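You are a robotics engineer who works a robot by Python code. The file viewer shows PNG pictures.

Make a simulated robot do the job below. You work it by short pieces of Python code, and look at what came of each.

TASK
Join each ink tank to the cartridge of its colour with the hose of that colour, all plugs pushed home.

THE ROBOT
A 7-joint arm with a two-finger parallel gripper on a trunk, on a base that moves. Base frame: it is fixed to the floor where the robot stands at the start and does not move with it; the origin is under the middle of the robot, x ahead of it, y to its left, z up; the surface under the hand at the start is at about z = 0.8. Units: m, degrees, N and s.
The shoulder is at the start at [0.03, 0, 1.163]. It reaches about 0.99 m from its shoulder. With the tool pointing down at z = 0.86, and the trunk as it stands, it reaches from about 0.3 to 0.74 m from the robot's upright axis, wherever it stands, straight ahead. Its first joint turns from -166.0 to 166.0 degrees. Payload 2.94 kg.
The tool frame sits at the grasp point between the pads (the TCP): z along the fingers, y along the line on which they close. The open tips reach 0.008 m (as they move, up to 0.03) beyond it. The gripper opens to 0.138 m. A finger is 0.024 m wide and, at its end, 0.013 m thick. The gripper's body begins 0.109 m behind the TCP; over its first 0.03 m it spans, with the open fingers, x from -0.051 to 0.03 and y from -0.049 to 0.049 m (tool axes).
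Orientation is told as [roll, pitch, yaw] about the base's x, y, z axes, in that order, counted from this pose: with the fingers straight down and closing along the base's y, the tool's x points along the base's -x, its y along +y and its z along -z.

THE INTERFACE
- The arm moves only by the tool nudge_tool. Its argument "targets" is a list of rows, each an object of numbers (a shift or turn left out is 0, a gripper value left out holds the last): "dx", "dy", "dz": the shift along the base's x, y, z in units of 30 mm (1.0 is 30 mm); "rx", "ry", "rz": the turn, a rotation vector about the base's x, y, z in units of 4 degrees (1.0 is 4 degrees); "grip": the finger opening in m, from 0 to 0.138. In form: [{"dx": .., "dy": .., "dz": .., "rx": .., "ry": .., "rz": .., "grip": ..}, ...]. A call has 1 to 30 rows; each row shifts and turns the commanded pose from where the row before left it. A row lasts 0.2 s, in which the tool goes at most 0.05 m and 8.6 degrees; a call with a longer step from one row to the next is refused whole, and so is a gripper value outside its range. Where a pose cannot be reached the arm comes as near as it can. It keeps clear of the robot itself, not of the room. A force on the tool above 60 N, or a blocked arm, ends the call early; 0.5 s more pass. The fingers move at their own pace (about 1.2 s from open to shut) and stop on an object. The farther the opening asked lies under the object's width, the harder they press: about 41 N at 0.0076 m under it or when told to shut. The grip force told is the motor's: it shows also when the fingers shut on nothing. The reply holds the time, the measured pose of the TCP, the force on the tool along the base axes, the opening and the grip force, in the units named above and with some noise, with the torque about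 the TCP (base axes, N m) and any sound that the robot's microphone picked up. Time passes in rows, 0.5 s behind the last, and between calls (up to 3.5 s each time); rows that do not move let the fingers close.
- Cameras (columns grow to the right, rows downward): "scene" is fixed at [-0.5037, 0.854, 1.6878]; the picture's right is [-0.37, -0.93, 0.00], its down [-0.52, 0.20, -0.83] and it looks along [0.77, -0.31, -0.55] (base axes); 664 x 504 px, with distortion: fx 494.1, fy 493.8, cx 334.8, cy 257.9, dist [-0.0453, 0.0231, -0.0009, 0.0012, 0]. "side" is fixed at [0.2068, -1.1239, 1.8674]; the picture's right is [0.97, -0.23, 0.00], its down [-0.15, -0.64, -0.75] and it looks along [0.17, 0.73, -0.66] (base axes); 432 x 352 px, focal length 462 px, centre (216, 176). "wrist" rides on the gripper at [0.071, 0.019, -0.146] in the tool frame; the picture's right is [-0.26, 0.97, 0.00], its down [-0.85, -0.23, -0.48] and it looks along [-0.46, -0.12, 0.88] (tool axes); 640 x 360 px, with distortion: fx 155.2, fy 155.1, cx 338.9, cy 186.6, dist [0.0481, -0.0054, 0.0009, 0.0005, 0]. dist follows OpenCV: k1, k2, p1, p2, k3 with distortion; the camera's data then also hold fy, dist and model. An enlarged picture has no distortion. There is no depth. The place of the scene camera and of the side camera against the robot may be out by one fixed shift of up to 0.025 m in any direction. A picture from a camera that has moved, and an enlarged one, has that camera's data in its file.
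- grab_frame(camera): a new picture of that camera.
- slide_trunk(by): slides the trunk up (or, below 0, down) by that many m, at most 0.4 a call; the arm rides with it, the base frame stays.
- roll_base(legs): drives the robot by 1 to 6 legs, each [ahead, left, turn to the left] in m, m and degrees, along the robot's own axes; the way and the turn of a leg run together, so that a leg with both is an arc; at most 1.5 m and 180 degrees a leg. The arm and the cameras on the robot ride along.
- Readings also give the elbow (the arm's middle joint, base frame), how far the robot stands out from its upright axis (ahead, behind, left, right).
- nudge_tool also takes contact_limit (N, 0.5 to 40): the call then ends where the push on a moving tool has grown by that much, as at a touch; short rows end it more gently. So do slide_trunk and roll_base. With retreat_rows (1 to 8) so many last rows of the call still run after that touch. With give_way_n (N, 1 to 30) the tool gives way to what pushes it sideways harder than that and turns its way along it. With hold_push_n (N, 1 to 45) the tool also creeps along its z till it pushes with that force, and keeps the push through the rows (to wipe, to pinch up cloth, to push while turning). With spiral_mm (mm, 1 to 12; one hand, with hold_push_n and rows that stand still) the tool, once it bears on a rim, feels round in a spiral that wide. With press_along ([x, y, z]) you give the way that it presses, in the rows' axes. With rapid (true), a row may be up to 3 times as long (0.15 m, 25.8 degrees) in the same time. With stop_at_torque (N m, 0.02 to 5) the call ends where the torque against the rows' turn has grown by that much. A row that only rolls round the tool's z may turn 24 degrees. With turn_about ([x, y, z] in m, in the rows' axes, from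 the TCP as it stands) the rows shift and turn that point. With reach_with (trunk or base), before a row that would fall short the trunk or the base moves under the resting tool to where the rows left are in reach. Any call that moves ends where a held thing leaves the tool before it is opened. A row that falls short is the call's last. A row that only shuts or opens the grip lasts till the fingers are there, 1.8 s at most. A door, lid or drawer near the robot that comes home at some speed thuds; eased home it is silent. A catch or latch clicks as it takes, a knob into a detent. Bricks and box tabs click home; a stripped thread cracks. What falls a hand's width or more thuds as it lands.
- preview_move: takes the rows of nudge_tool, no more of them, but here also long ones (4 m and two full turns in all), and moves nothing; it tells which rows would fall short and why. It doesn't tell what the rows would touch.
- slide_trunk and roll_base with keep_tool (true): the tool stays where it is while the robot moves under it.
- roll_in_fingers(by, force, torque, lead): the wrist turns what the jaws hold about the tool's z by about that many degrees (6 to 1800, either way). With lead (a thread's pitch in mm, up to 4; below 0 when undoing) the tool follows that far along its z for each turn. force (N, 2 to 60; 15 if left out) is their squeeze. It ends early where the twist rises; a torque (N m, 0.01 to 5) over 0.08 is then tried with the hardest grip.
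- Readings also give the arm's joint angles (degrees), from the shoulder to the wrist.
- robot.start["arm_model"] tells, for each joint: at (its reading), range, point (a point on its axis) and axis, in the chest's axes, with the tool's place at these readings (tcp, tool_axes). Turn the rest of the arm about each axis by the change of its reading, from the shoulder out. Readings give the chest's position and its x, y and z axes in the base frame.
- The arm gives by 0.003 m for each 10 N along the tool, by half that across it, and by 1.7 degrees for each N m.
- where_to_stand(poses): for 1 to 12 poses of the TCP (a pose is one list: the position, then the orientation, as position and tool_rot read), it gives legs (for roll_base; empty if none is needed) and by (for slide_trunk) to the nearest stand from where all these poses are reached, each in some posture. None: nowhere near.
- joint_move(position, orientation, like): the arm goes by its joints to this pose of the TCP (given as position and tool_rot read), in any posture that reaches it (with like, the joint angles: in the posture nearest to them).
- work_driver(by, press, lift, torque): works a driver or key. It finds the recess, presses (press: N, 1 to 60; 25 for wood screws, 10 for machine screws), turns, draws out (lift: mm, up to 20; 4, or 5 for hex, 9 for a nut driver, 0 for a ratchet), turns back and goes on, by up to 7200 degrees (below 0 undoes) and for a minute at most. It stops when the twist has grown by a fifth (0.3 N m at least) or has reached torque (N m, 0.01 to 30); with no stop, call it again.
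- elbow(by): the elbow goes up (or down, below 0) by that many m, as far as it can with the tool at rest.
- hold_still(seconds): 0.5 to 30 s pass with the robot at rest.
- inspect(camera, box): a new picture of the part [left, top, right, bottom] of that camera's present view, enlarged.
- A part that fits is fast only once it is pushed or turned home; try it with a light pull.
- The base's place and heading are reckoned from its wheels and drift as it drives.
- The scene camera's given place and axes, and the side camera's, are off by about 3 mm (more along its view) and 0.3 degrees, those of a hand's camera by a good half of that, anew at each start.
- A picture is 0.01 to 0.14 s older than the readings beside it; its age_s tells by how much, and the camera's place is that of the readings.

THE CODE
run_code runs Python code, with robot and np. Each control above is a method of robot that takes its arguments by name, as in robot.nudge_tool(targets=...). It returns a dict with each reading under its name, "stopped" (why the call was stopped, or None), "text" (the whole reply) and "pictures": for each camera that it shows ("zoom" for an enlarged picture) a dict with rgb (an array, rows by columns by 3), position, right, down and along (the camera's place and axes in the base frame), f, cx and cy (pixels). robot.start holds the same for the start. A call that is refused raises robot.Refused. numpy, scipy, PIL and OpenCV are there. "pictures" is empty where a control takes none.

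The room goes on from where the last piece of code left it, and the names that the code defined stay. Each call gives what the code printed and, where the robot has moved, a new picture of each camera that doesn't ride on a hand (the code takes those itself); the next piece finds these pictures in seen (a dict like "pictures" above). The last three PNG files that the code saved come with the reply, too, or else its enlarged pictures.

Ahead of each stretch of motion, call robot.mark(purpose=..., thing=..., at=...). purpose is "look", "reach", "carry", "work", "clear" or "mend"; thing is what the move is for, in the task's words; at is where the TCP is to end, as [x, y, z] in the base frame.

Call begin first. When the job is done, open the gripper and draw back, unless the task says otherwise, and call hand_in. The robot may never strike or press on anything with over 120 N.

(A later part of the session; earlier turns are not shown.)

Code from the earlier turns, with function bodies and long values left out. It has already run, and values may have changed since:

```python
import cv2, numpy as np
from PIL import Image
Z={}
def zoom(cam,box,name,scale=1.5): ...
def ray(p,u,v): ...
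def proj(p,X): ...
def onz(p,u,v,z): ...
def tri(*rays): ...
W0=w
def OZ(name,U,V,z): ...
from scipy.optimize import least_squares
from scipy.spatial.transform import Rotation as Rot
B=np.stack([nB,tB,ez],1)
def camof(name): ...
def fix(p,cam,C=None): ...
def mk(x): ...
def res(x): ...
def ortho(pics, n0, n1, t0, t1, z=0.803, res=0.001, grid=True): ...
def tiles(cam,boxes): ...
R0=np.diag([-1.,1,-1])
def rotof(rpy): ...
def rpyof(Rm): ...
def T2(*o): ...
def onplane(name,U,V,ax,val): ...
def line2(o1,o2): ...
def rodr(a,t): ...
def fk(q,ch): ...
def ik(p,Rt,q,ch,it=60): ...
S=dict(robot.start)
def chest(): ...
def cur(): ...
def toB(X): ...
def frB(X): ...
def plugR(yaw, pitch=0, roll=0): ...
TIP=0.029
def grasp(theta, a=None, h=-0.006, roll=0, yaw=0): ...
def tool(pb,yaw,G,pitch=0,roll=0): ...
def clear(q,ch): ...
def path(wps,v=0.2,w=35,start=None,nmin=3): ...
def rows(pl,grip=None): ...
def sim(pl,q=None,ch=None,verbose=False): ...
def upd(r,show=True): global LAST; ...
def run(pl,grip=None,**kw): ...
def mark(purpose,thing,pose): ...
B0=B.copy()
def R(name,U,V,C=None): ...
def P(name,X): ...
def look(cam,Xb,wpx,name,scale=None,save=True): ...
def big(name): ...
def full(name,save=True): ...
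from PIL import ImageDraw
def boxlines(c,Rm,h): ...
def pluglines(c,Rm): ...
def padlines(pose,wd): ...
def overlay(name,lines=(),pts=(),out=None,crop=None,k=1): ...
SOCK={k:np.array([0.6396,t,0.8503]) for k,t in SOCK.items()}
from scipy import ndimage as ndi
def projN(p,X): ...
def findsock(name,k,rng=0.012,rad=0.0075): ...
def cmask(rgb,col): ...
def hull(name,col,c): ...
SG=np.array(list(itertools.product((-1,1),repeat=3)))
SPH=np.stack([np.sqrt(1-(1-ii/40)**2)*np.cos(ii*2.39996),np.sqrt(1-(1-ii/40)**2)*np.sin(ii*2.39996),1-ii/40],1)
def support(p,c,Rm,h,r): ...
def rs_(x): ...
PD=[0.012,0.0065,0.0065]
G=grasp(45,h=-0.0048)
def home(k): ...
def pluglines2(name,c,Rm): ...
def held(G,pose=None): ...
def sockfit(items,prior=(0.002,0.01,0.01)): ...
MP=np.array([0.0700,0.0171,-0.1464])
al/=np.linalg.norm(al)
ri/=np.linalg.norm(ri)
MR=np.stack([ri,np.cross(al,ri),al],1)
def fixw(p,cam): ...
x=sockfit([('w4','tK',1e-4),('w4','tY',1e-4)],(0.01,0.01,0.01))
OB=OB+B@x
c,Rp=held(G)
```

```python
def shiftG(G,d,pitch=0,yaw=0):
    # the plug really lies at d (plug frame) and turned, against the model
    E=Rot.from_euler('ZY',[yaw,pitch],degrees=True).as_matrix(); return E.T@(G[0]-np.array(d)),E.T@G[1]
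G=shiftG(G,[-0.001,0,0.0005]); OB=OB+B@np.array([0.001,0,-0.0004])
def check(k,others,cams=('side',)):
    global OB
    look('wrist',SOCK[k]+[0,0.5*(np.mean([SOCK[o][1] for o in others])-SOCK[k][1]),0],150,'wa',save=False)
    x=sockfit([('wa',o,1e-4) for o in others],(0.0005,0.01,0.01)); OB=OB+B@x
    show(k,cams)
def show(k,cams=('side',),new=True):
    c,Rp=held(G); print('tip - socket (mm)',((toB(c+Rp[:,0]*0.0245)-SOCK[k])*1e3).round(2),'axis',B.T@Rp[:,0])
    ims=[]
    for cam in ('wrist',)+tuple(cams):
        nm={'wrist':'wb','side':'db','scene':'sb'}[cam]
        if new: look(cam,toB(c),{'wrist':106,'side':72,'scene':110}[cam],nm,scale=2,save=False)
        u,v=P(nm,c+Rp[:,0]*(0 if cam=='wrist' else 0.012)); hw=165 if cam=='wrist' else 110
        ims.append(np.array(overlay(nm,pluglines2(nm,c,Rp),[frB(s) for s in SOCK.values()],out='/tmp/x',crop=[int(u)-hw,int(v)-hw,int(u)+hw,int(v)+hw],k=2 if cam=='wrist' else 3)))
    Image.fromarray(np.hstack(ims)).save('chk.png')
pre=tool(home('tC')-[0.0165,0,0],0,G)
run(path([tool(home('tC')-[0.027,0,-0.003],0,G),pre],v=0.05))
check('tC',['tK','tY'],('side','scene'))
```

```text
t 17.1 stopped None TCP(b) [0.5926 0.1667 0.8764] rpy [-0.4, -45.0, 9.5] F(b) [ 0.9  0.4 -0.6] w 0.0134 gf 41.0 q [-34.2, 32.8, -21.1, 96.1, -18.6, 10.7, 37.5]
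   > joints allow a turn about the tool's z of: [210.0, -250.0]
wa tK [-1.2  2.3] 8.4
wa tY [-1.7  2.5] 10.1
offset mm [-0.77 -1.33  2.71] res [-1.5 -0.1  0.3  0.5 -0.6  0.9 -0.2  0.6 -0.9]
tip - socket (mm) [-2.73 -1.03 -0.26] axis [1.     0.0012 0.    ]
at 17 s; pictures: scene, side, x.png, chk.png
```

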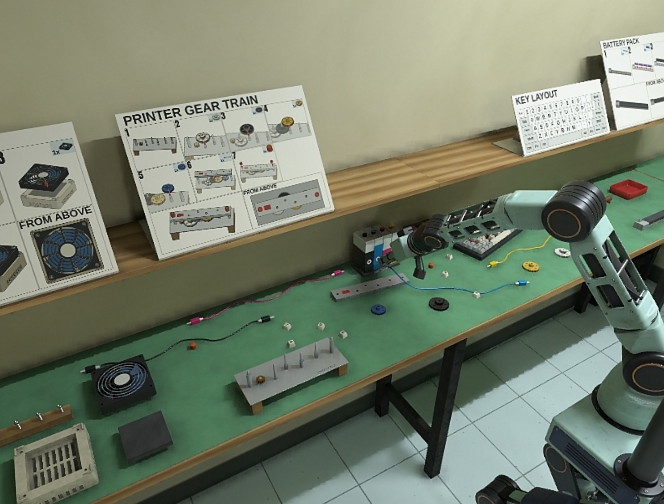

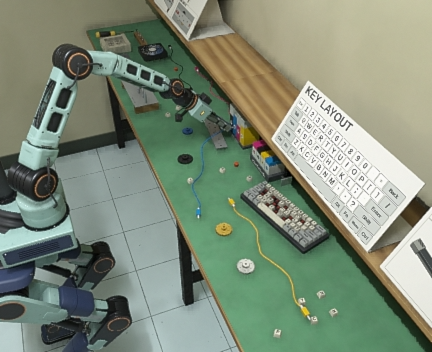

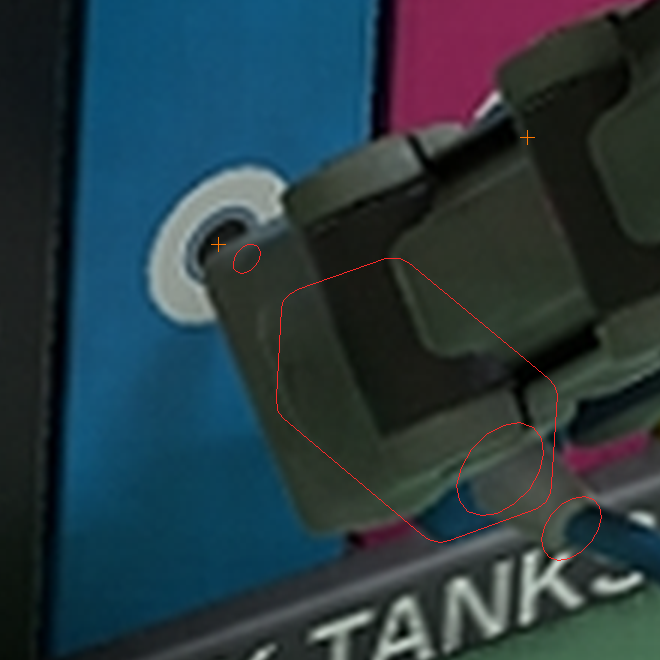

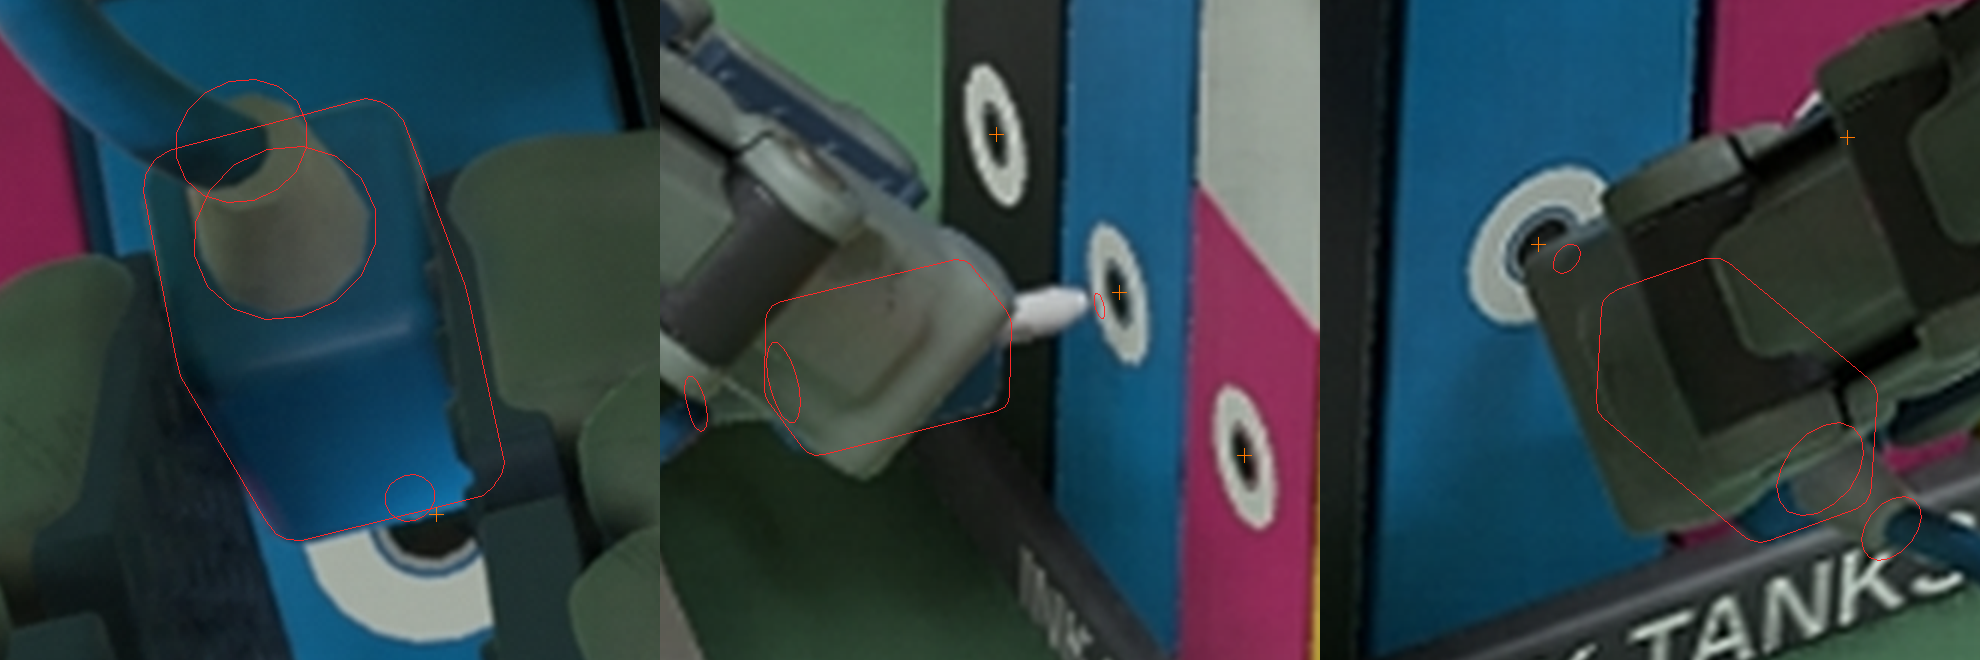

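```python
CMD=cur()
def meas(): return np.array(S['position'],float),rotof(S['tool_rot'])
def cur(): return CMD
def run(pl,grip=None,**kw):
    global CMD
    rs=rows(pl,grip)
    for i in range(0,len(rs),30):
        r=upd(robot.nudge_tool(targets=rs[i:i+30],**kw))
        if r['stopped']: break
    CMD=pl[-1]; m=meas(); f=fk(S['joint angles'],chest())[0]
    print('   reading - aim (mm)',(B.T@(m[0]-CMD[0])*1e3).round(1),'fk',(B.T@(f-CMD[0])*1e3).round(1),'deg',np.degrees(B.T@Rot.from_matrix(m[1]@CMD[1].T).as_rotvec()).round(1))
    if r['stopped']: CMD=(m[0],CMD[1] if Rot.from_matrix(m[1]@CMD[1].T).magnitude()<0.03 else m[1])
    return r
def rel(*ds):
    p,Rt=cur(); out=[(p,Rt)]
    for d in ds: p=p+B@np.array(d,float)*1e-3; out.append((p,Rt))
    return out
_ov=overlay
def overlay(name,lines=(),pts=(),out=None,crop=None,k=1):
    im=big(name)
    if k!=1: im=im.resize((im.width*k,im.height*k),Image.LANCZOS)
    d=ImageDraw.Draw(im)
    for a,b in lines: d.line([tuple(P(name,a)*k),tuple(P(name,b)*k)],fill=LC,width=1)
    for a in pts:
        u,v=P(name,a)*k; d.line([u-7,v,u+7,v],fill=(255,120,0)); d.line([u,v-7,u,v+7],fill=(255,120,0))
    if crop: im=im.crop([c*k for c in crop])
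    if out!='/tmp/x': im.save((out or name+'_o')+'.png')
    return im
LC=(255,40,40)
mark('work','blue hose plug into blue ink tank',tool(home('tC'),0,G))
r=run(rel([1.5,0.9,0],[2,0,0],*[[2.5,0,0]]*5),contact_limit=18)
print(S['torque'])
show('tC',('side',))
```

```text
t 18.8 stopped None TCP(b) [0.6055 0.1691 0.8712] rpy [-0.4, -44.6, 9.6] F(b) [-8.2 -0.1  1.8] w 0.0134 gf 40.8 q [-31.6, 34.3, -18.6, 92.9, -17.9, 12.5, 36.0]
   > joints allow a turn about the tool's z of: [210.0, -250.0]
   reading - aim (mm) [-3.9  0.2 -2.5] fk [-5.1 -0.8 -0.9] deg [-0.   0.4  0.1]
[-0.04, 0.16, -0.01]
tip - socket (mm) [13.27 -0.13 -0.26] axis [1.     0.0012 0.    ]
at 19 s; pictures: scene, side, chk.png
```

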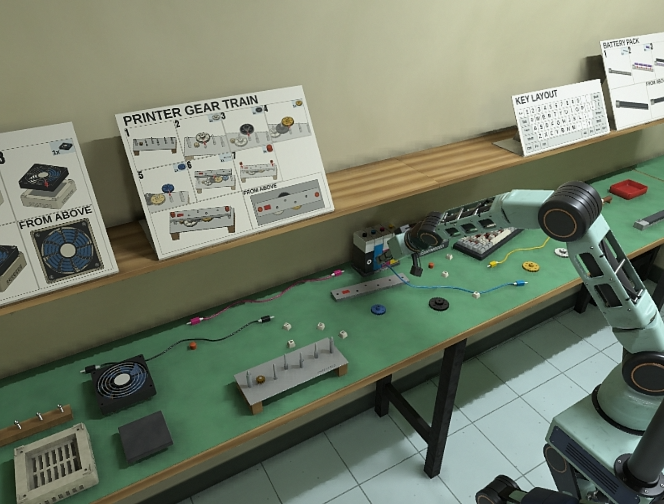

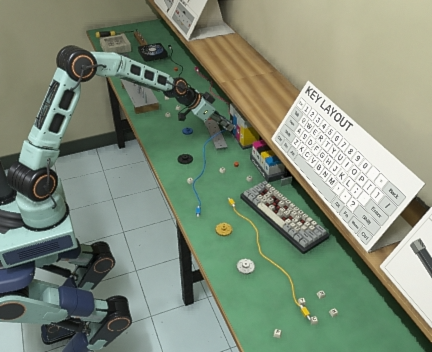

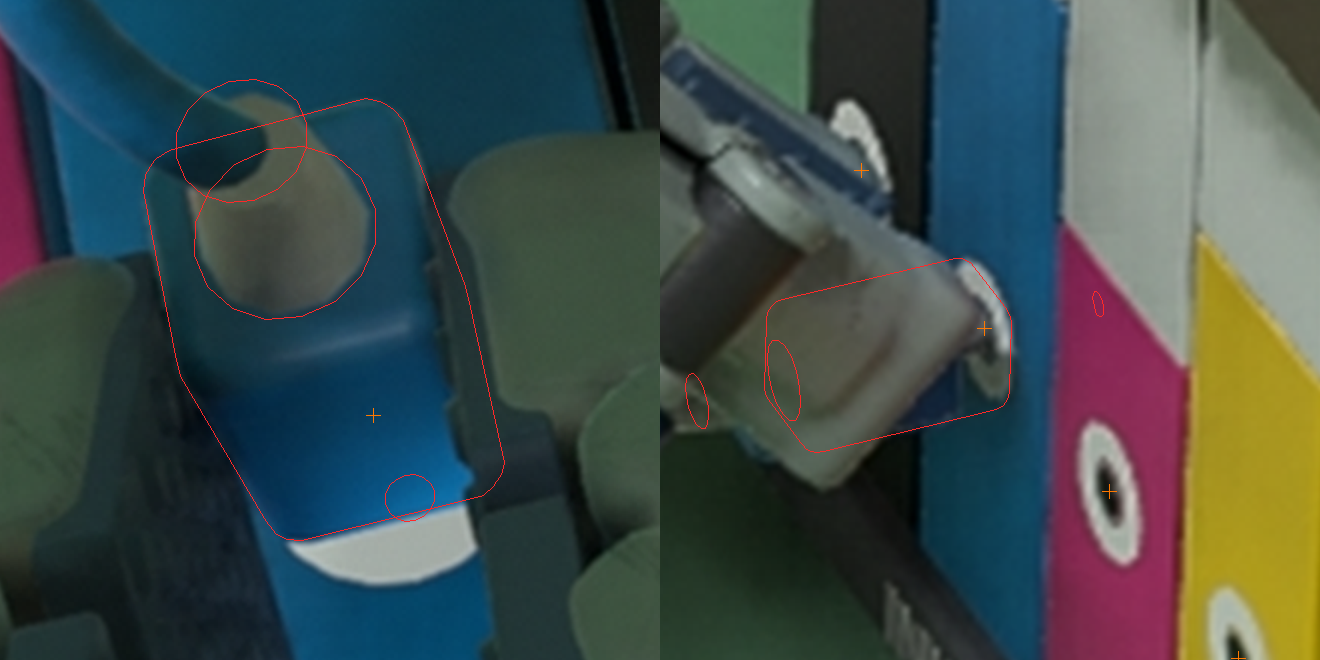

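```python
r=run(rel(*[[2,0,0]]*4),contact_limit=18)
print(S['torque'])
show('tC',('side','scene'))
```

```text
t 19.9 stopped None TCP(b) [0.6105 0.1699 0.8737] rpy [-0.4, -44.2, 9.3] F(b) [-15.6  -0.4   1.1] w 0.0134 gf 40.9 q [-30.7, 35.0, -17.7, 91.2, -17.5, 13.6, 35.5]
   > joints allow a turn about the tool's z of: [200.0, -250.0]
   > heard: snap
   reading - aim (mm) [-6.9  1.   0. ] fk [-7.7  0.2  0.4] deg [-0.   0.8 -0.2]
[-0.08, 0.23, -0.06]
tip - socket (mm) [21.27 -0.13 -0.26] axis [1.     0.0012 0.    ]
at 20 s; pictures: scene, side, chk.png
```

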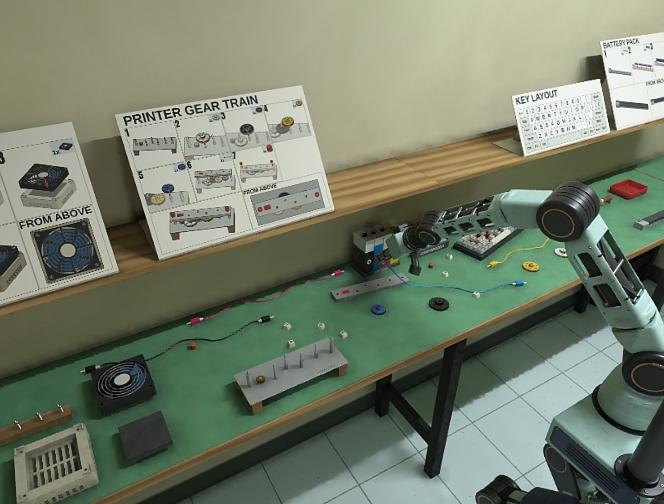

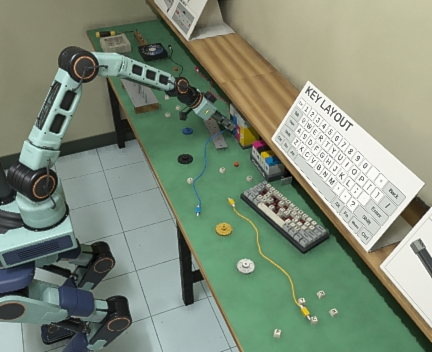

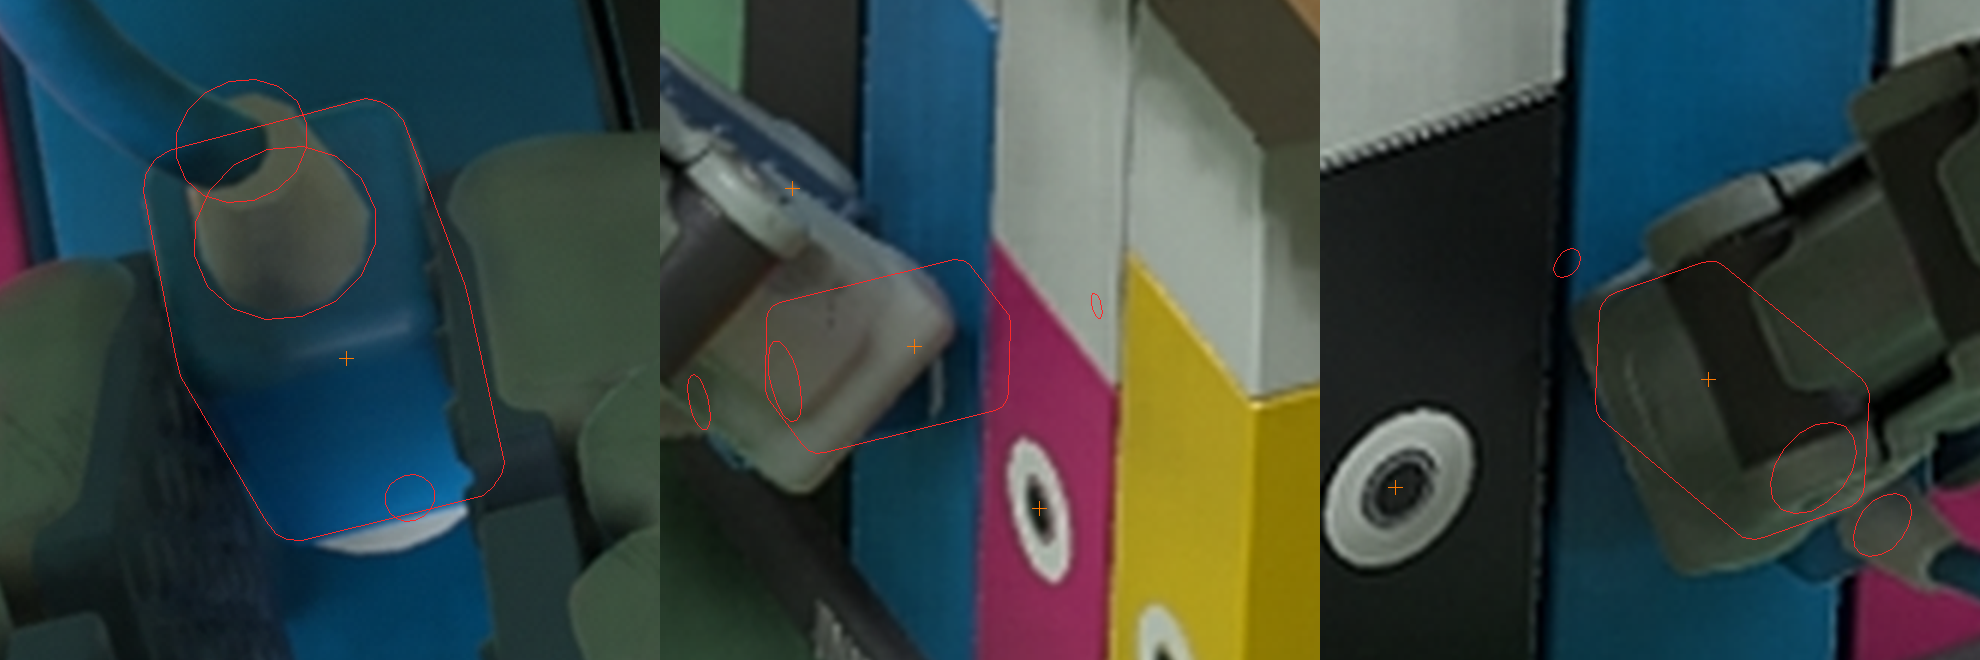

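```python
r=run(rel([-3.5,0,0],[-3.5,0,0],[-2,0,0]))
show('tC',('side',))
def fitplug(col,cb,yaw,names,z=0.8066,free_roll=False):
    c=frB(cb); HH=[hull(n,col,c) for n in names]
    def f(x):
        cc=frB([cb[0]+x[0]*1e-3,cb[1]+x[1]*1e-3,z+x[2]*1e-3])
        return np.hstack([(support(p,cc,plugR(yaw+x[3]),PD,0.002)-s)/sc*1e3 for p,s,sc in HH]+[x[2]*1.0])
    so=least_squares(f,np.zeros(4),loss='soft_l1',f_scale=0.2); x=so.x
    out=np.array([cb[0]+x[0]*1e-3,cb[1]+x[1]*1e-3,z+x[2]*1e-3]); print('plug',out,'yaw',round(yaw+x[3],1),'res',round(np.abs(so.fun).mean(),2)); return out,yaw+x[3]
def showplug(cb,yaw,names,out='plug',hw=None,**kw):
    c=frB(cb); ims=[]
    for nm in names:
        u,v=P(nm,c); h_=hw or 165
        ims.append(np.array(overlay(nm,pluglines2(nm,c,plugR(yaw,**kw)),out='/tmp/x',crop=[int(u)-h_,int(v)-h_,int(u)+h_,int(v)+h_],k=2)))
    Image.fromarray(np.hstack(ims)).save(out+'.png')
def locate(col,cb,yaw,cams=('scene','side')):
    names=[]
    for cam in cams:
        nm={'wrist':'wp','side':'dp','scene':'sp'}[cam]; look(cam,cb,{'wrist':106,'side':72,'scene':110}[cam],nm,scale=2,save=False); names.append(nm)
    cb,yaw=fitplug(col,cb,yaw,names); showplug(cb,yaw,names); return cb,yaw
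look('side',[0.37,-0.16,0.807],72,'dp',save=False); m=cmask(Z['dp']['rgb'],'C'); dt=ndi.distance_transform_edt(m); v,u=np.unravel_index(dt.argmax(),dt.shape)
C2,yC2=locate('C',toB(OZ('dp',u*2,v*2,0.807+OB[2])),-105)
```

```text
t 20.7 stopped None TCP(b) [0.6102 0.1698 0.8732] rpy [-0.2, -45.0, 9.2] F(b) [ 2.6 -0.4 -2.3] w 0.0134 gf 40.8 q [-31.8, 34.6, -18.9, 92.5, -17.8, 12.0, 36.3]
   > joints allow a turn about the tool's z of: [210.0, -250.0]
   reading - aim (mm) [ 1.8  0.9 -0.5] fk [ 1.3  1.1 -1.6] deg [ 0.1  0.  -0.2]
tip - socket (mm) [12.27 -0.13 -0.26] axis [1.     0.0012 0.    ]
plug [ 0.3652 -0.1564  0.8069] yaw -113.4 res 0.32
at 21 s; pictures: scene, side, chk.png, plug.png
```

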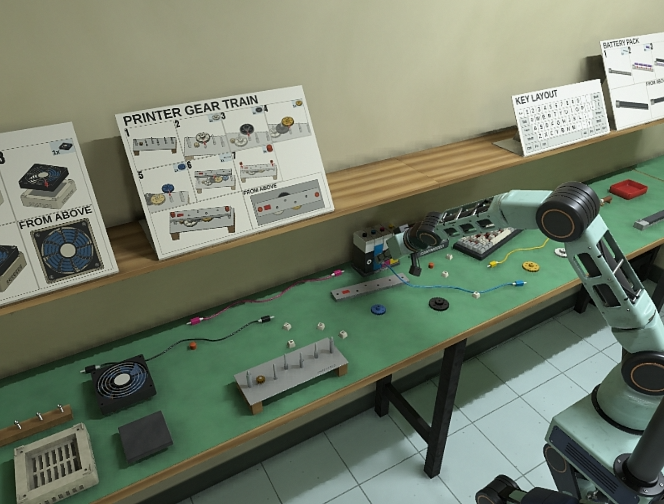

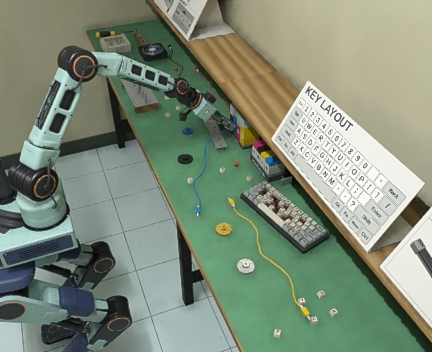

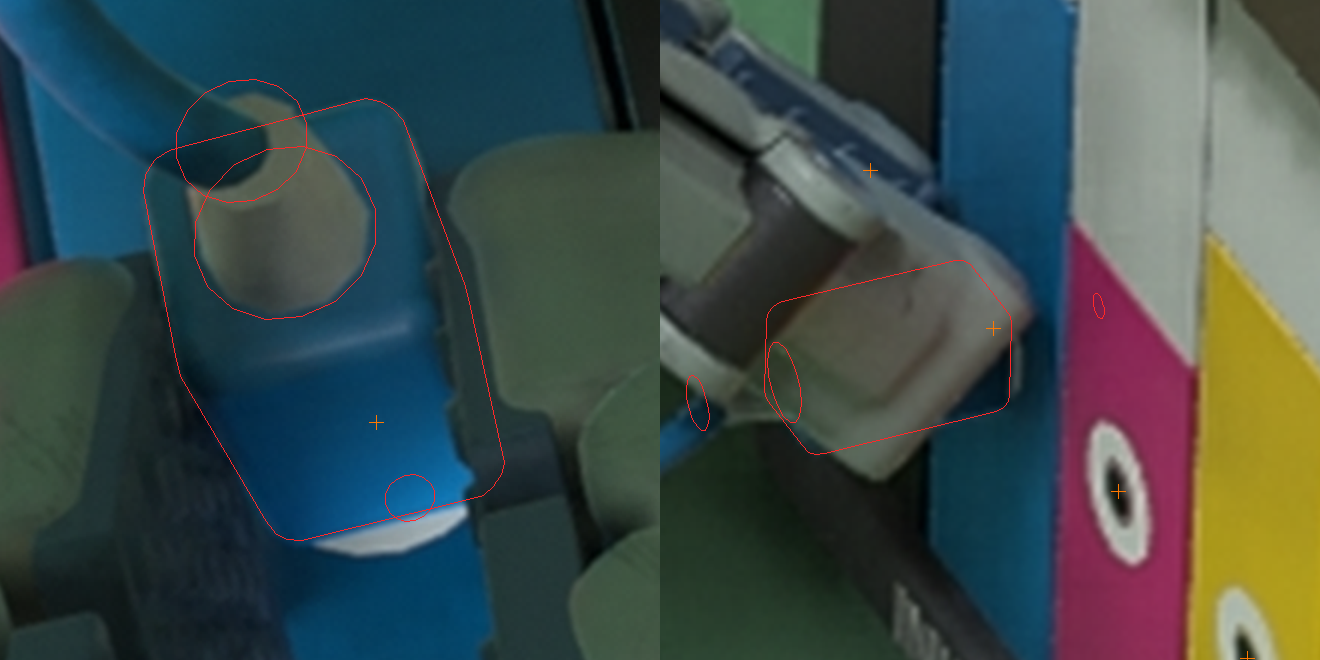

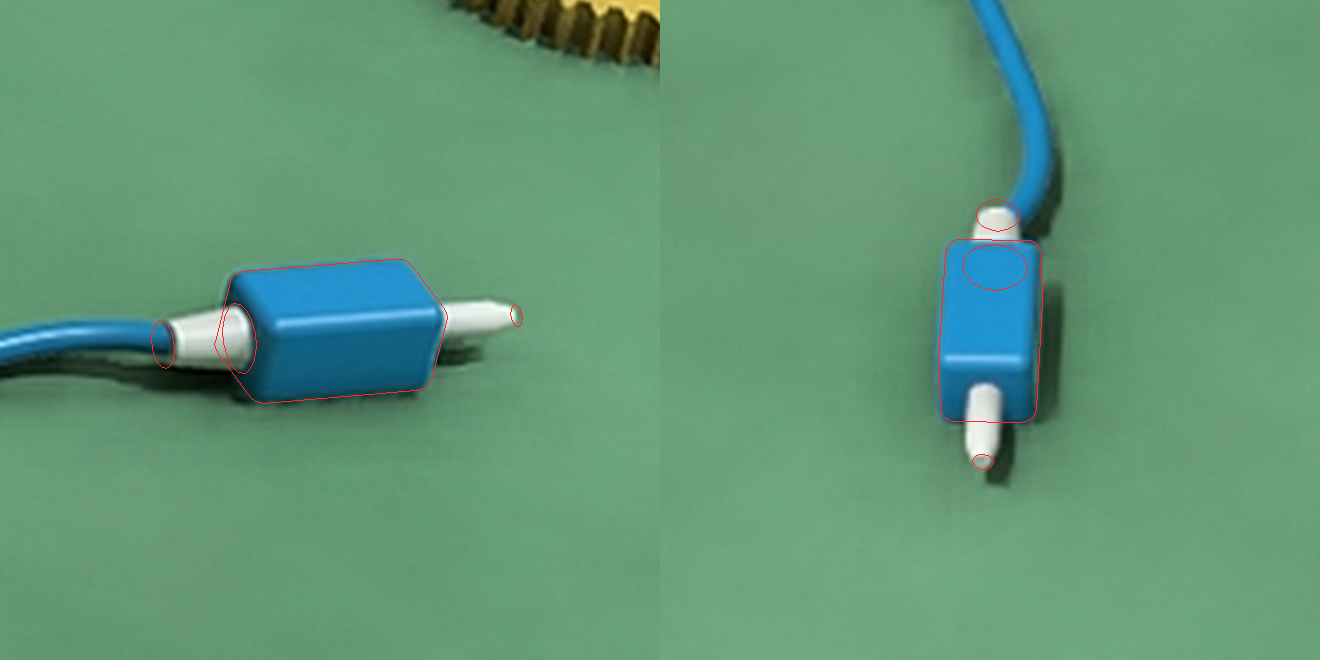

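```python
def hover(cb,yaw,G,back=0.012,up=0.028):
    a=np.radians(yaw); return tool(np.array(cb)+[-back*np.cos(a),-back*np.sin(a),up],yaw,G)
G0=grasp(45,a=-0.0075,h=-0.0053)
h=home('tC')
wp=[tool(h+[-0.02,0,0.028],0,G0),tool([0.55,0.08,0.91],-25,G0),tool([0.43,-0.10,0.89],-85,G0),hover(C2,yC2,G0)]
pl=path(wp,v=0.22,w=40); q=sim(pl)
print(robot.preview_move(targets=rows(pl))['text'])
h2=home('cC')
pl2=path([tool(C2,yC2,G0),tool([0.385,-0.135,0.90],-108,G0),tool([0.47,-0.11,0.96],-60,G0),tool([0.56,-0.096,0.91],-10,G0),tool(h2-[0.03,0,-0.005],0,G0),tool(h2,0,G0)],start=pl[-1]); sim(pl2,q)
```

```text
rows 18 err 0.0 q [-42.  52. -60.  90.  -1.  71. 104.] limit gap [103.  66.  86.  45. 140.  44.  68.] {'shelf': (0.04, 'wrist', 17), 'table': (0.052, 'knuckle', 18), 'tanks': (0.025, 'knuckle', 0)}
every row is in reach
rows 22 err 0.0 q [ 22.  31.  15.  97.  10.   9. -22.] limit gap [107.  65.  84.  37. 138.  41.  67.] {'shelf': (0.034, 'wrist', 4), 'table': (0.033, 'knuckle', 2), 'cart': (0.025, 'knuckle', 22), 'kbd': (0.038, 'knuckle', 22)}
at 21 s; pictures: scene, side
```

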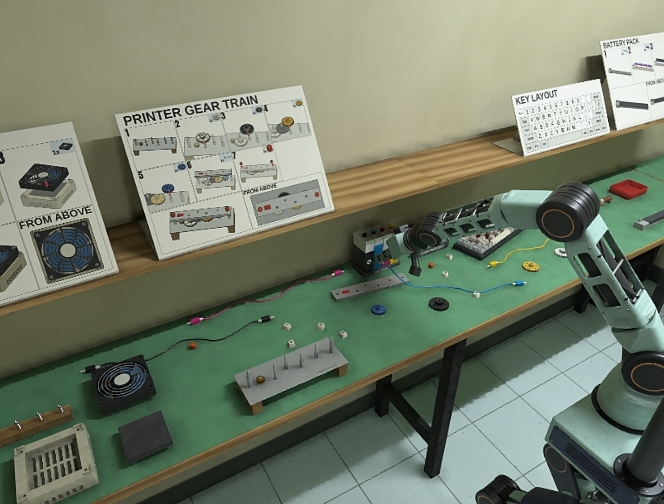

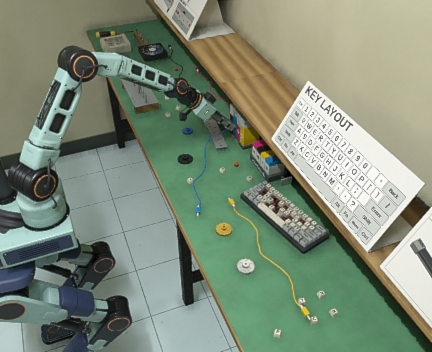

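```python
mark('clear','blue hose plug',wp[0])
upd(robot.nudge_tool(targets=[{'grip':0.028}]))
mark('reach','second plug of blue hose',tool(C2,yC2,G0))
run(pl)
look('wrist',C2,106,'wp',save=False); look('scene',C2,110,'sp',scale=2,save=False)
c_,y_=fitplug('C',C2,yC2,['sp'])
showplug(C2,yC2,['wp','sp'])
look('scene',[0.62,0.15,0.85],110,'s5')
```

```text
t 21.5 stopped None TCP(b) [0.6059 0.1713 0.8734] rpy [-0.1, -45.1, 9.3] F(b) [ 0.5 -0.1  0.5] w 0.028 gf 0.0 q [-32.0, 34.4, -19.2, 92.9, -17.9, 11.9, 36.3]
   > mean force: [0.65, 0.48, -0.92]
   > joints allow a turn about the tool's z of: [210.0, -250.0]
t 25.5 stopped None TCP(b) [ 0.3774 -0.1257  0.8583] rpy [0.4, -45.2, -104.5] F(b) [-0.2  0.  -0.8] w 0.028 gf 0.1 q [-42.0, 51.0, -58.3, 90.4, -2.2, 70.4, 105.8]
   > joints allow a turn about the tool's z of: [110.0, -310.0]
   reading - aim (mm) [-0.2  1.9 -0.2] fk [-0.4  0.7  1.1] deg [-0.3 -0.2  0. ]
plug [ 0.3656 -0.157   0.8065] yaw -112.9 res 0.41
at 26 s; pictures: scene, side, plug.png, s5.png
```

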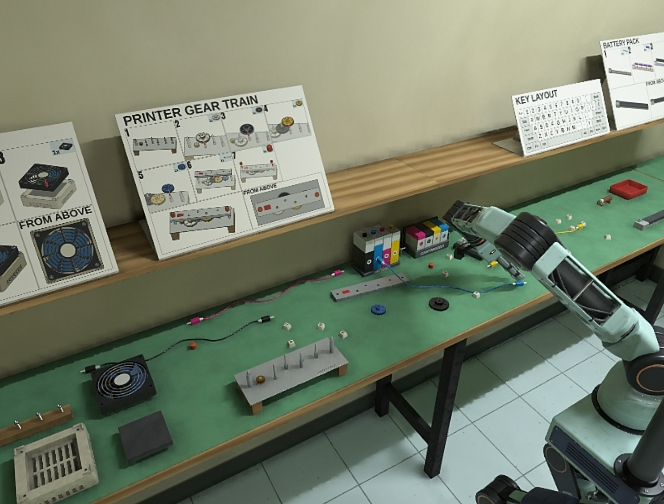

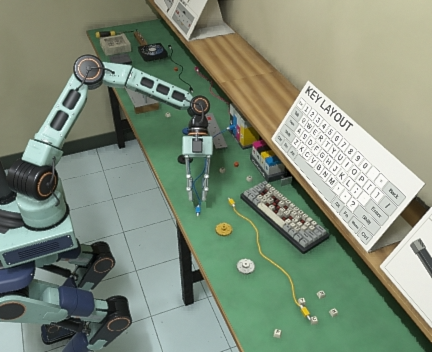

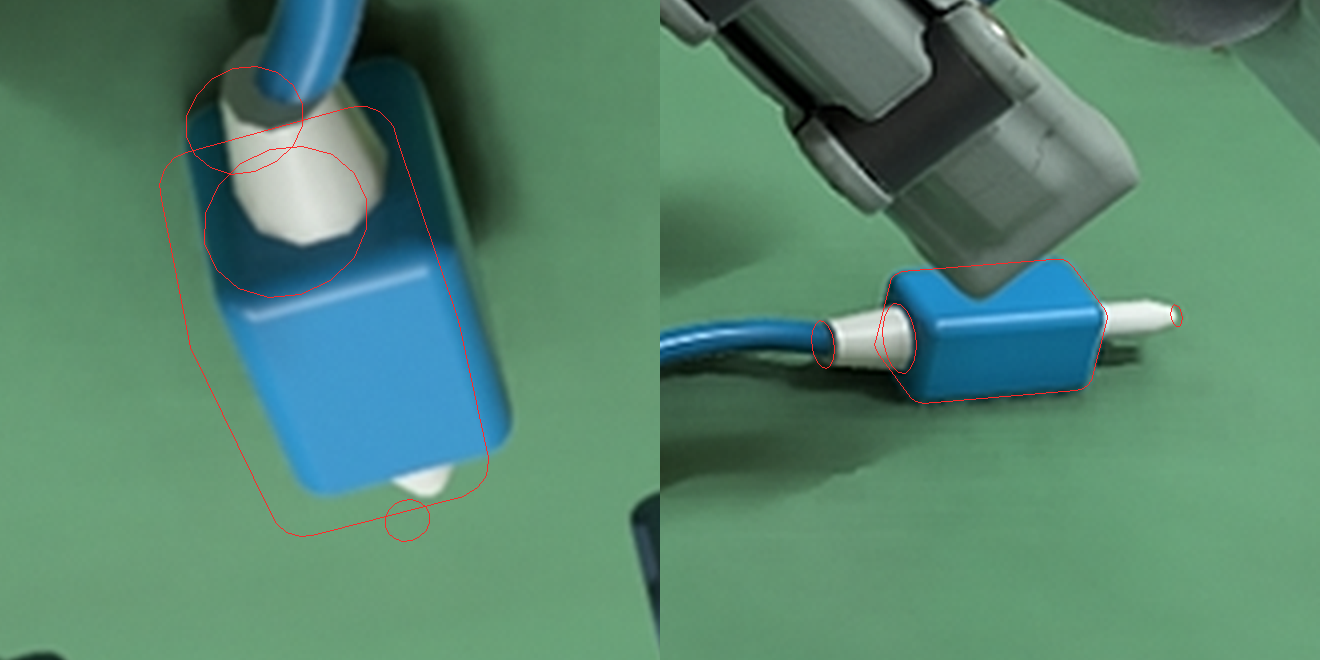

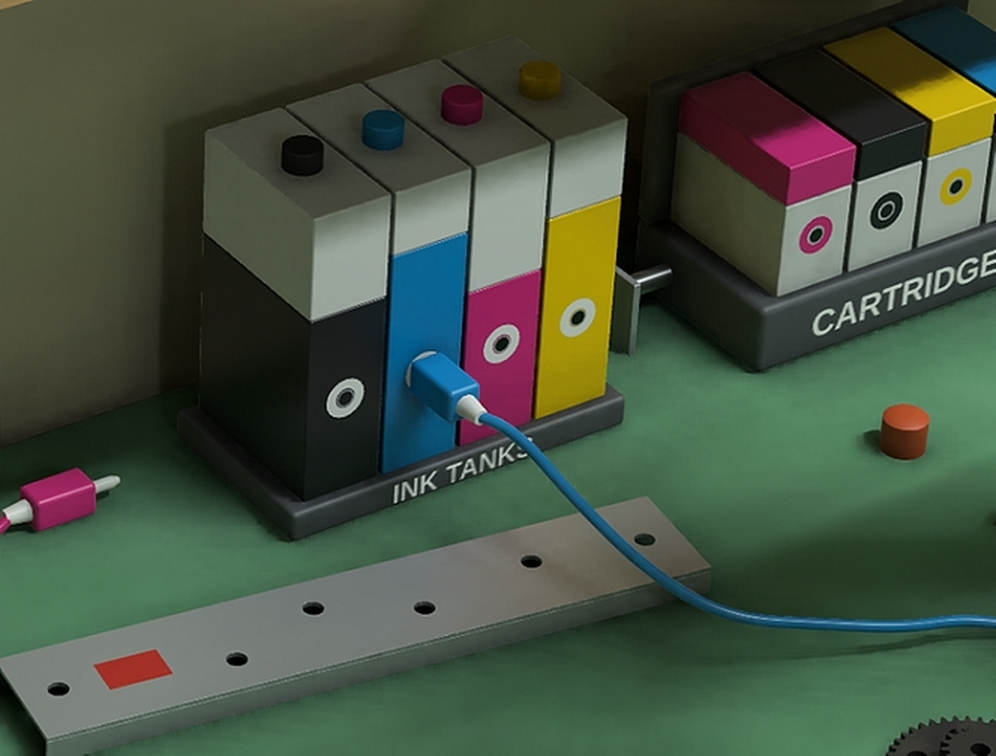

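```python
def fingerlines(pose,wd):
    p,Rt=pose; L=[]
    for s in(-1,1):
        L+=boxlines(p+Rt@np.array([0,s*(wd/2+0.0065),TIP-0.005]),Rt,np.array([0.012,0.0065,0.005]))
        for z in(TIP-0.038,TIP-0.078):
            C=[p+Rt@np.array([-0.014,s*(wd/2+0.0145)+0.005*np.cos(t),z+0.005*np.sin(t)]) for t in np.linspace(0,2*np.pi,17)]; L+=list(zip(C[:-1],C[1:]))
    return L
def showfingers(d=(0,0,0),cams=('scene','side'),new=True):
    p,Rt=cur(); p=p+B@np.array(d)*1e-3; ims=[]
    for cam in cams:
        nm={'side':'df','scene':'sf'}[cam]
        if new: look(cam,toB(p),{'side':72,'scene':110}[cam],nm,scale=2,save=False)
        u,v=P(nm,p); h_=240
        ims.append(np.array(overlay(nm,fingerlines((p,Rt),S['width']),out='/tmp/x',crop=[int(u)-h_,int(v)-h_,int(u)+h_,int(v)+h_],k=2)))
    Image.fromarray(np.hstack(ims)).save('fing.png')
cw,yw=fitplug('C',C2,yC2,['wp'],z=C2[2]); print((cw-C2)*1e3)
showfingers()
```

```text
plug [ 0.3649 -0.1604  0.8028] yaw -112.8 res 0.25
[-0.2744 -3.956  -4.0887]
at 26 s; pictures: fing.png
```

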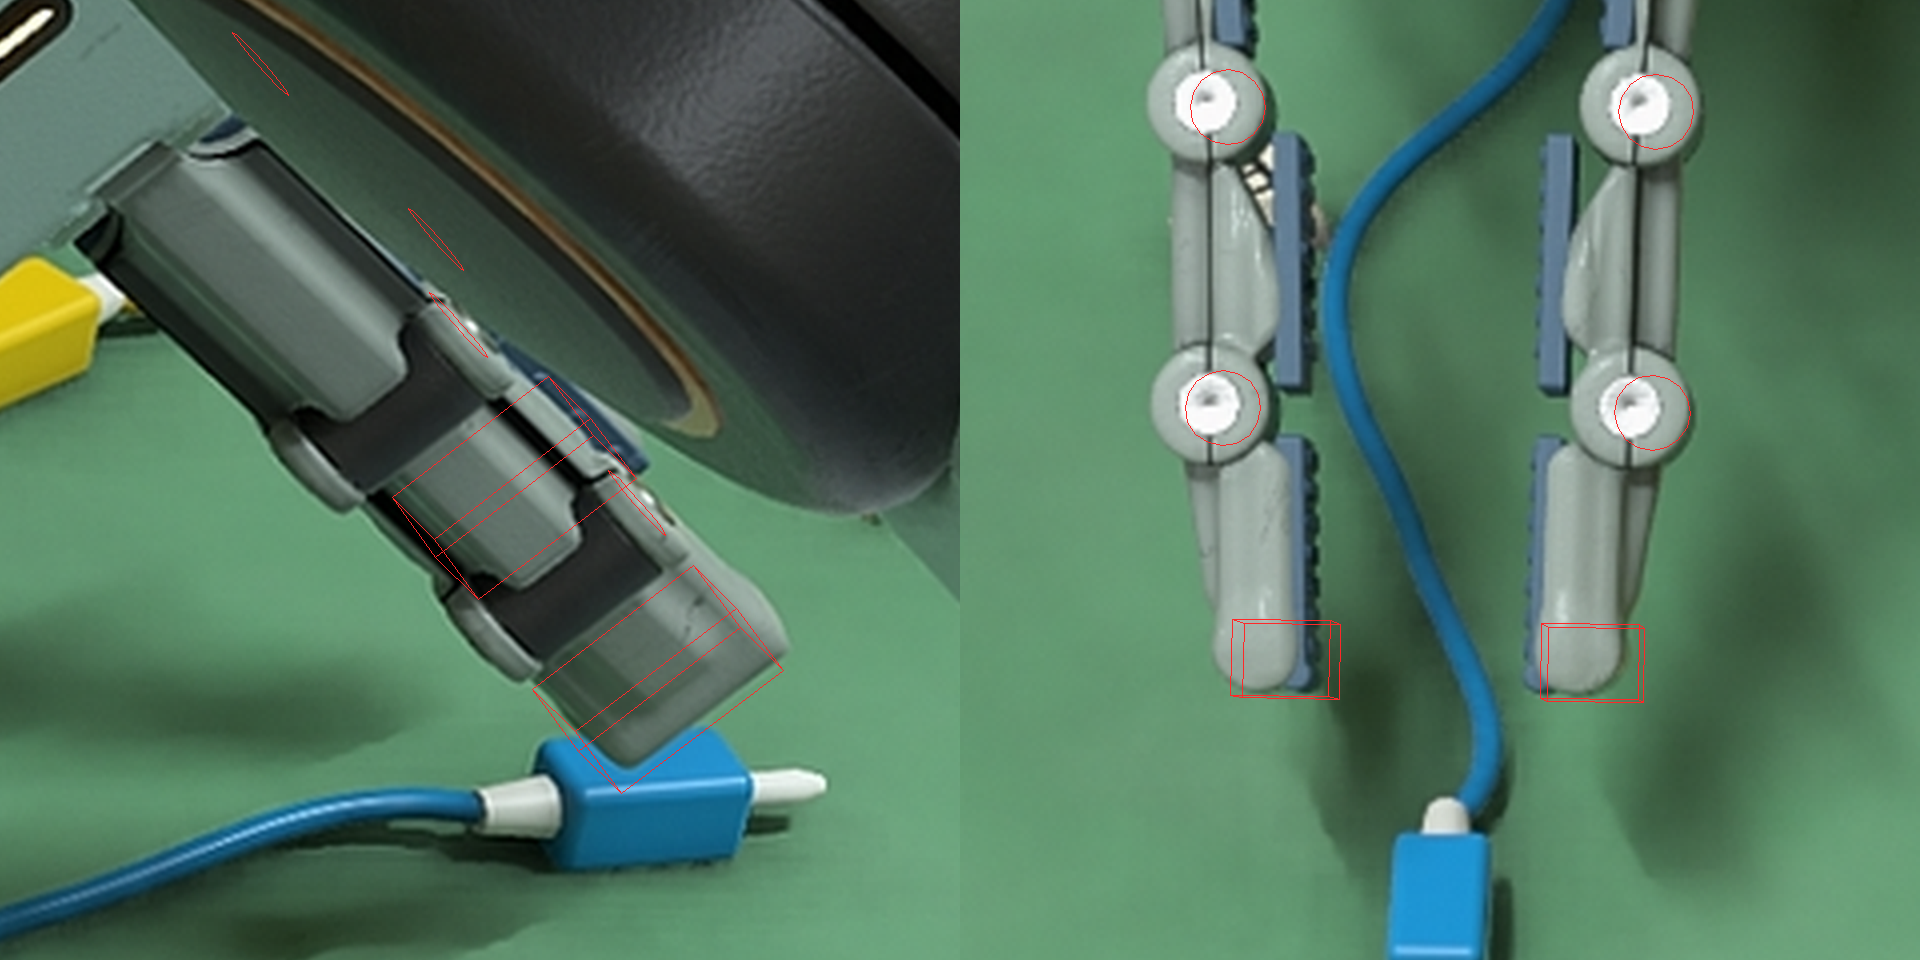

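```python
def fitperp(col,cb,yaw,name='wp'):
    c=frB(cb); p,s,sc=hull(name,col,c); d=c-p['position']; d/=np.linalg.norm(d)
    f=lambda x: np.r_[(support(p,c+x[:3]*1e-3,plugR(yaw+x[3]),PD,0.002)-s)/sc*1e3+x[4],3*x[:3]@d,0.15*x[3]]
    so=least_squares(f,np.zeros(5),loss='soft_l1',f_scale=0.15); x=so.x; print('shift mm',(B.T@x[:3]).round(1),'yaw',x[3].round(1),'dil',x[4].round(2),'res',np.abs(so.fun).mean().round(2))
    return cb+B.T@x[:3]*1e-3,yaw+x[3]
cw,yw=fitperp('C',C2,yC2)
G=G0
r=run(path([tool(cw,yw,G)],v=0.06))
print(S['force'])
upd(robot.nudge_tool(targets=[{'grip':0.0}]))
show('cC',('side','scene'))
```

```text
shift mm [ 1.8 -0.1 -1.5] yaw 0.5 dil -0.35 res 0.11
t 27.0 stopped None TCP(b) [ 0.3738 -0.1374  0.8293] rpy [0.5, -45.2, -104.5] F(b) [1.  0.1 0.4] w 0.028 gf 0.1 q [-40.6, 53.2, -57.0, 92.3, -1.1, 66.4, 106.3]
   > joints allow a turn about the tool's z of: [110.0, -310.0]
   reading - aim (mm) [-0.8  1.1  0.2] fk [-0.   0.6  0.6] deg [-0.3 -0.2 -0.4]
[1.0, 0.3, 0.4]
t 27.7 stopped None TCP(b) [ 0.3737 -0.1375  0.8293] rpy [0.5, -45.2, -104.0] F(b) [-0.  -0.1  0.1] w 0.0132 gf 40.7 q [-40.9, 53.0, -57.0, 92.8, -1.4, 65.9, 106.1]
   > mean force: [-0.01, 0.34, 0.27]
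   > joints allow a turn about the tool's z of: [110.0, -310.0]
tip - socket (mm) [-282.14  -83.86  -44.89] axis [-0.3894 -0.9211 -0.    ]
at 28 s; pictures: scene, side, chk.png
```

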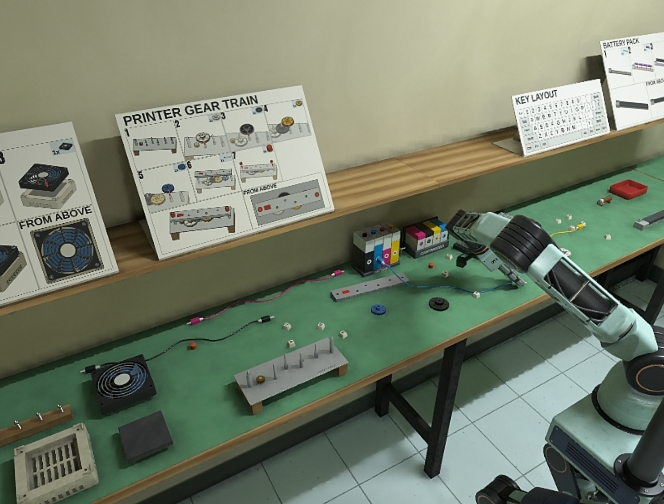

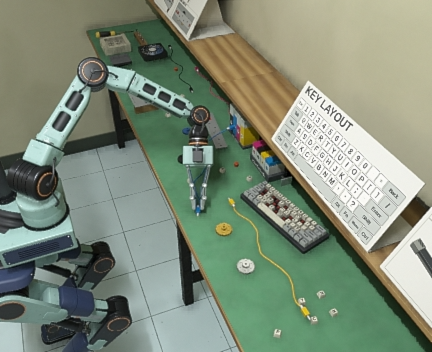

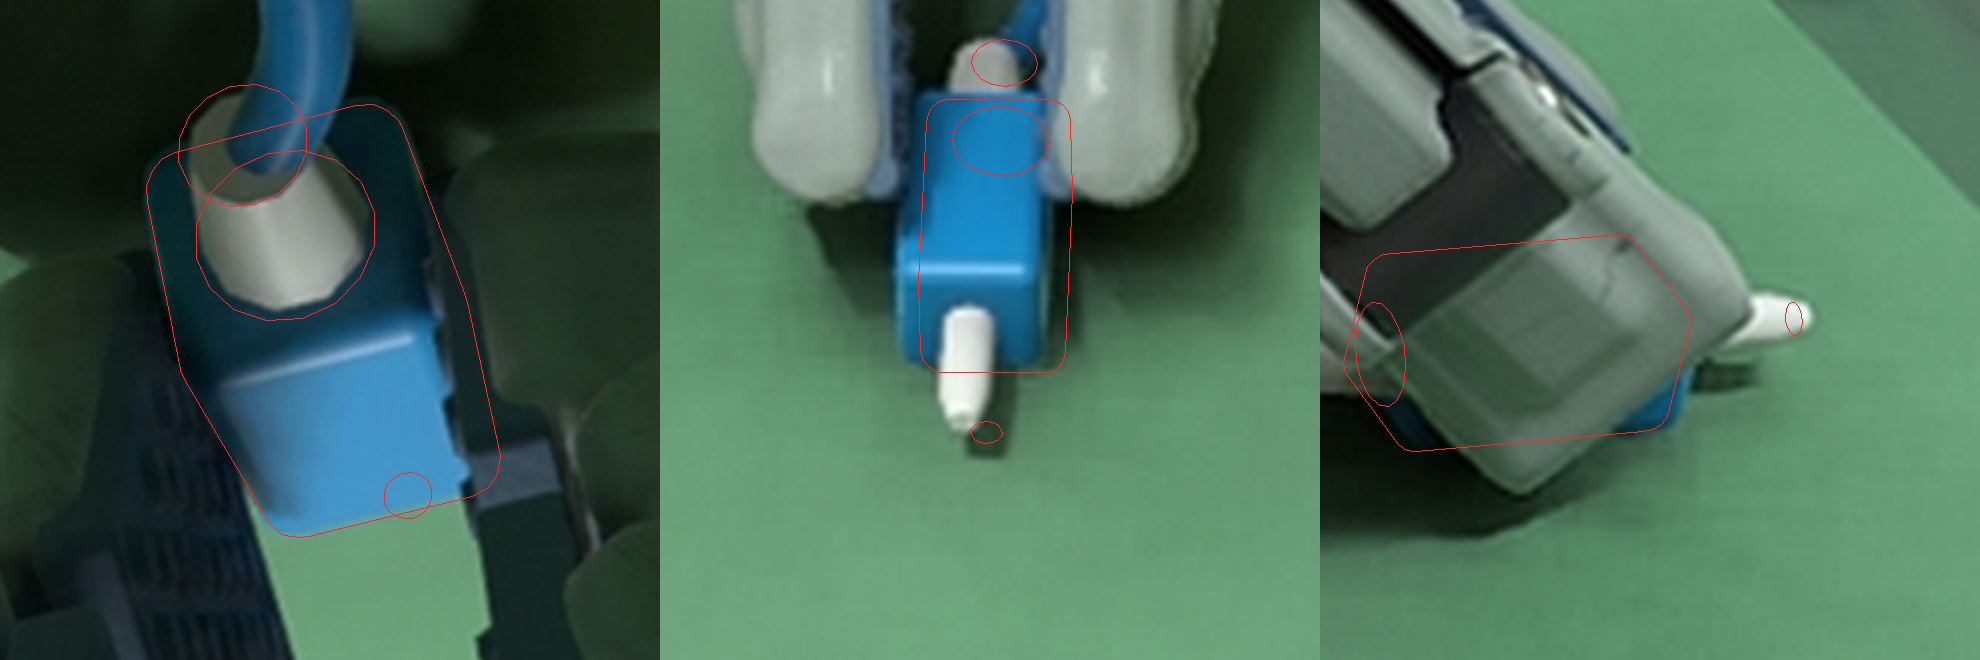

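```python
G=shiftG(G0,[0,0,-0.0003])
h=home('cC')
mark('carry','second plug of blue hose to blue cartridge',tool(h,0,G))
pl=path([tool([0.382,-0.145,0.89],-106,G),tool([0.45,-0.125,0.98],-65,G),tool([0.545,-0.11,0.955],-18,G),tool(h+[-0.04,0,0.018],0,G),tool(h+[-0.02,0,0.001],0,G)],v=0.16,w=35); q=sim(pl)
run(pl)
check('cC',['cM','cK'],('side',))
look('scene',[0.52,0.03,0.82],150,'s5')
```

```text
rows 22 err 0.0 q [ 21.  29.  12. 101.  25.   7. -37.] limit gap [106.  65.  83.  40. 136.  45.  66.] {'shelf': (0.041, 'wrist', 3), 'table': (0.023, 'knuckle', 0), 'cart': (0.046, 'knuckle', 22), 'kbd': (0.039, 'knuckle', 22)}
t 32.6 stopped None TCP(b) [ 0.5879 -0.0944  0.8767] rpy [-0.1, -45.2, 8.8] F(b) [ 0.2  0.7 -0.4] w 0.0132 gf 40.7 q [21.5, 28.6, 12.8, 101.2, 22.3, 7.0, -33.4]
   > joints allow a turn about the tool's z of: [250.0, -220.0]
   reading - aim (mm) [-0.2  0.8  1.4] fk [0.2 0.9 0.9] deg [-0.1 -0.2 -0.4]
wa cM [ 1. -2.] 11.3
wa cK [ 0.9 -1.9] 14.3
offset mm [-0.13  0.91 -1.9 ] res [-0.3  0.1 -0.2  0.3 -0.3  0.4 -0.3  0.3 -0.4]
tip - socket (mm) [-7.37 -0.91  2.9 ] axis [ 1. -0. -0.]
at 33 s; pictures: scene, side, chk.png, s5.png
```

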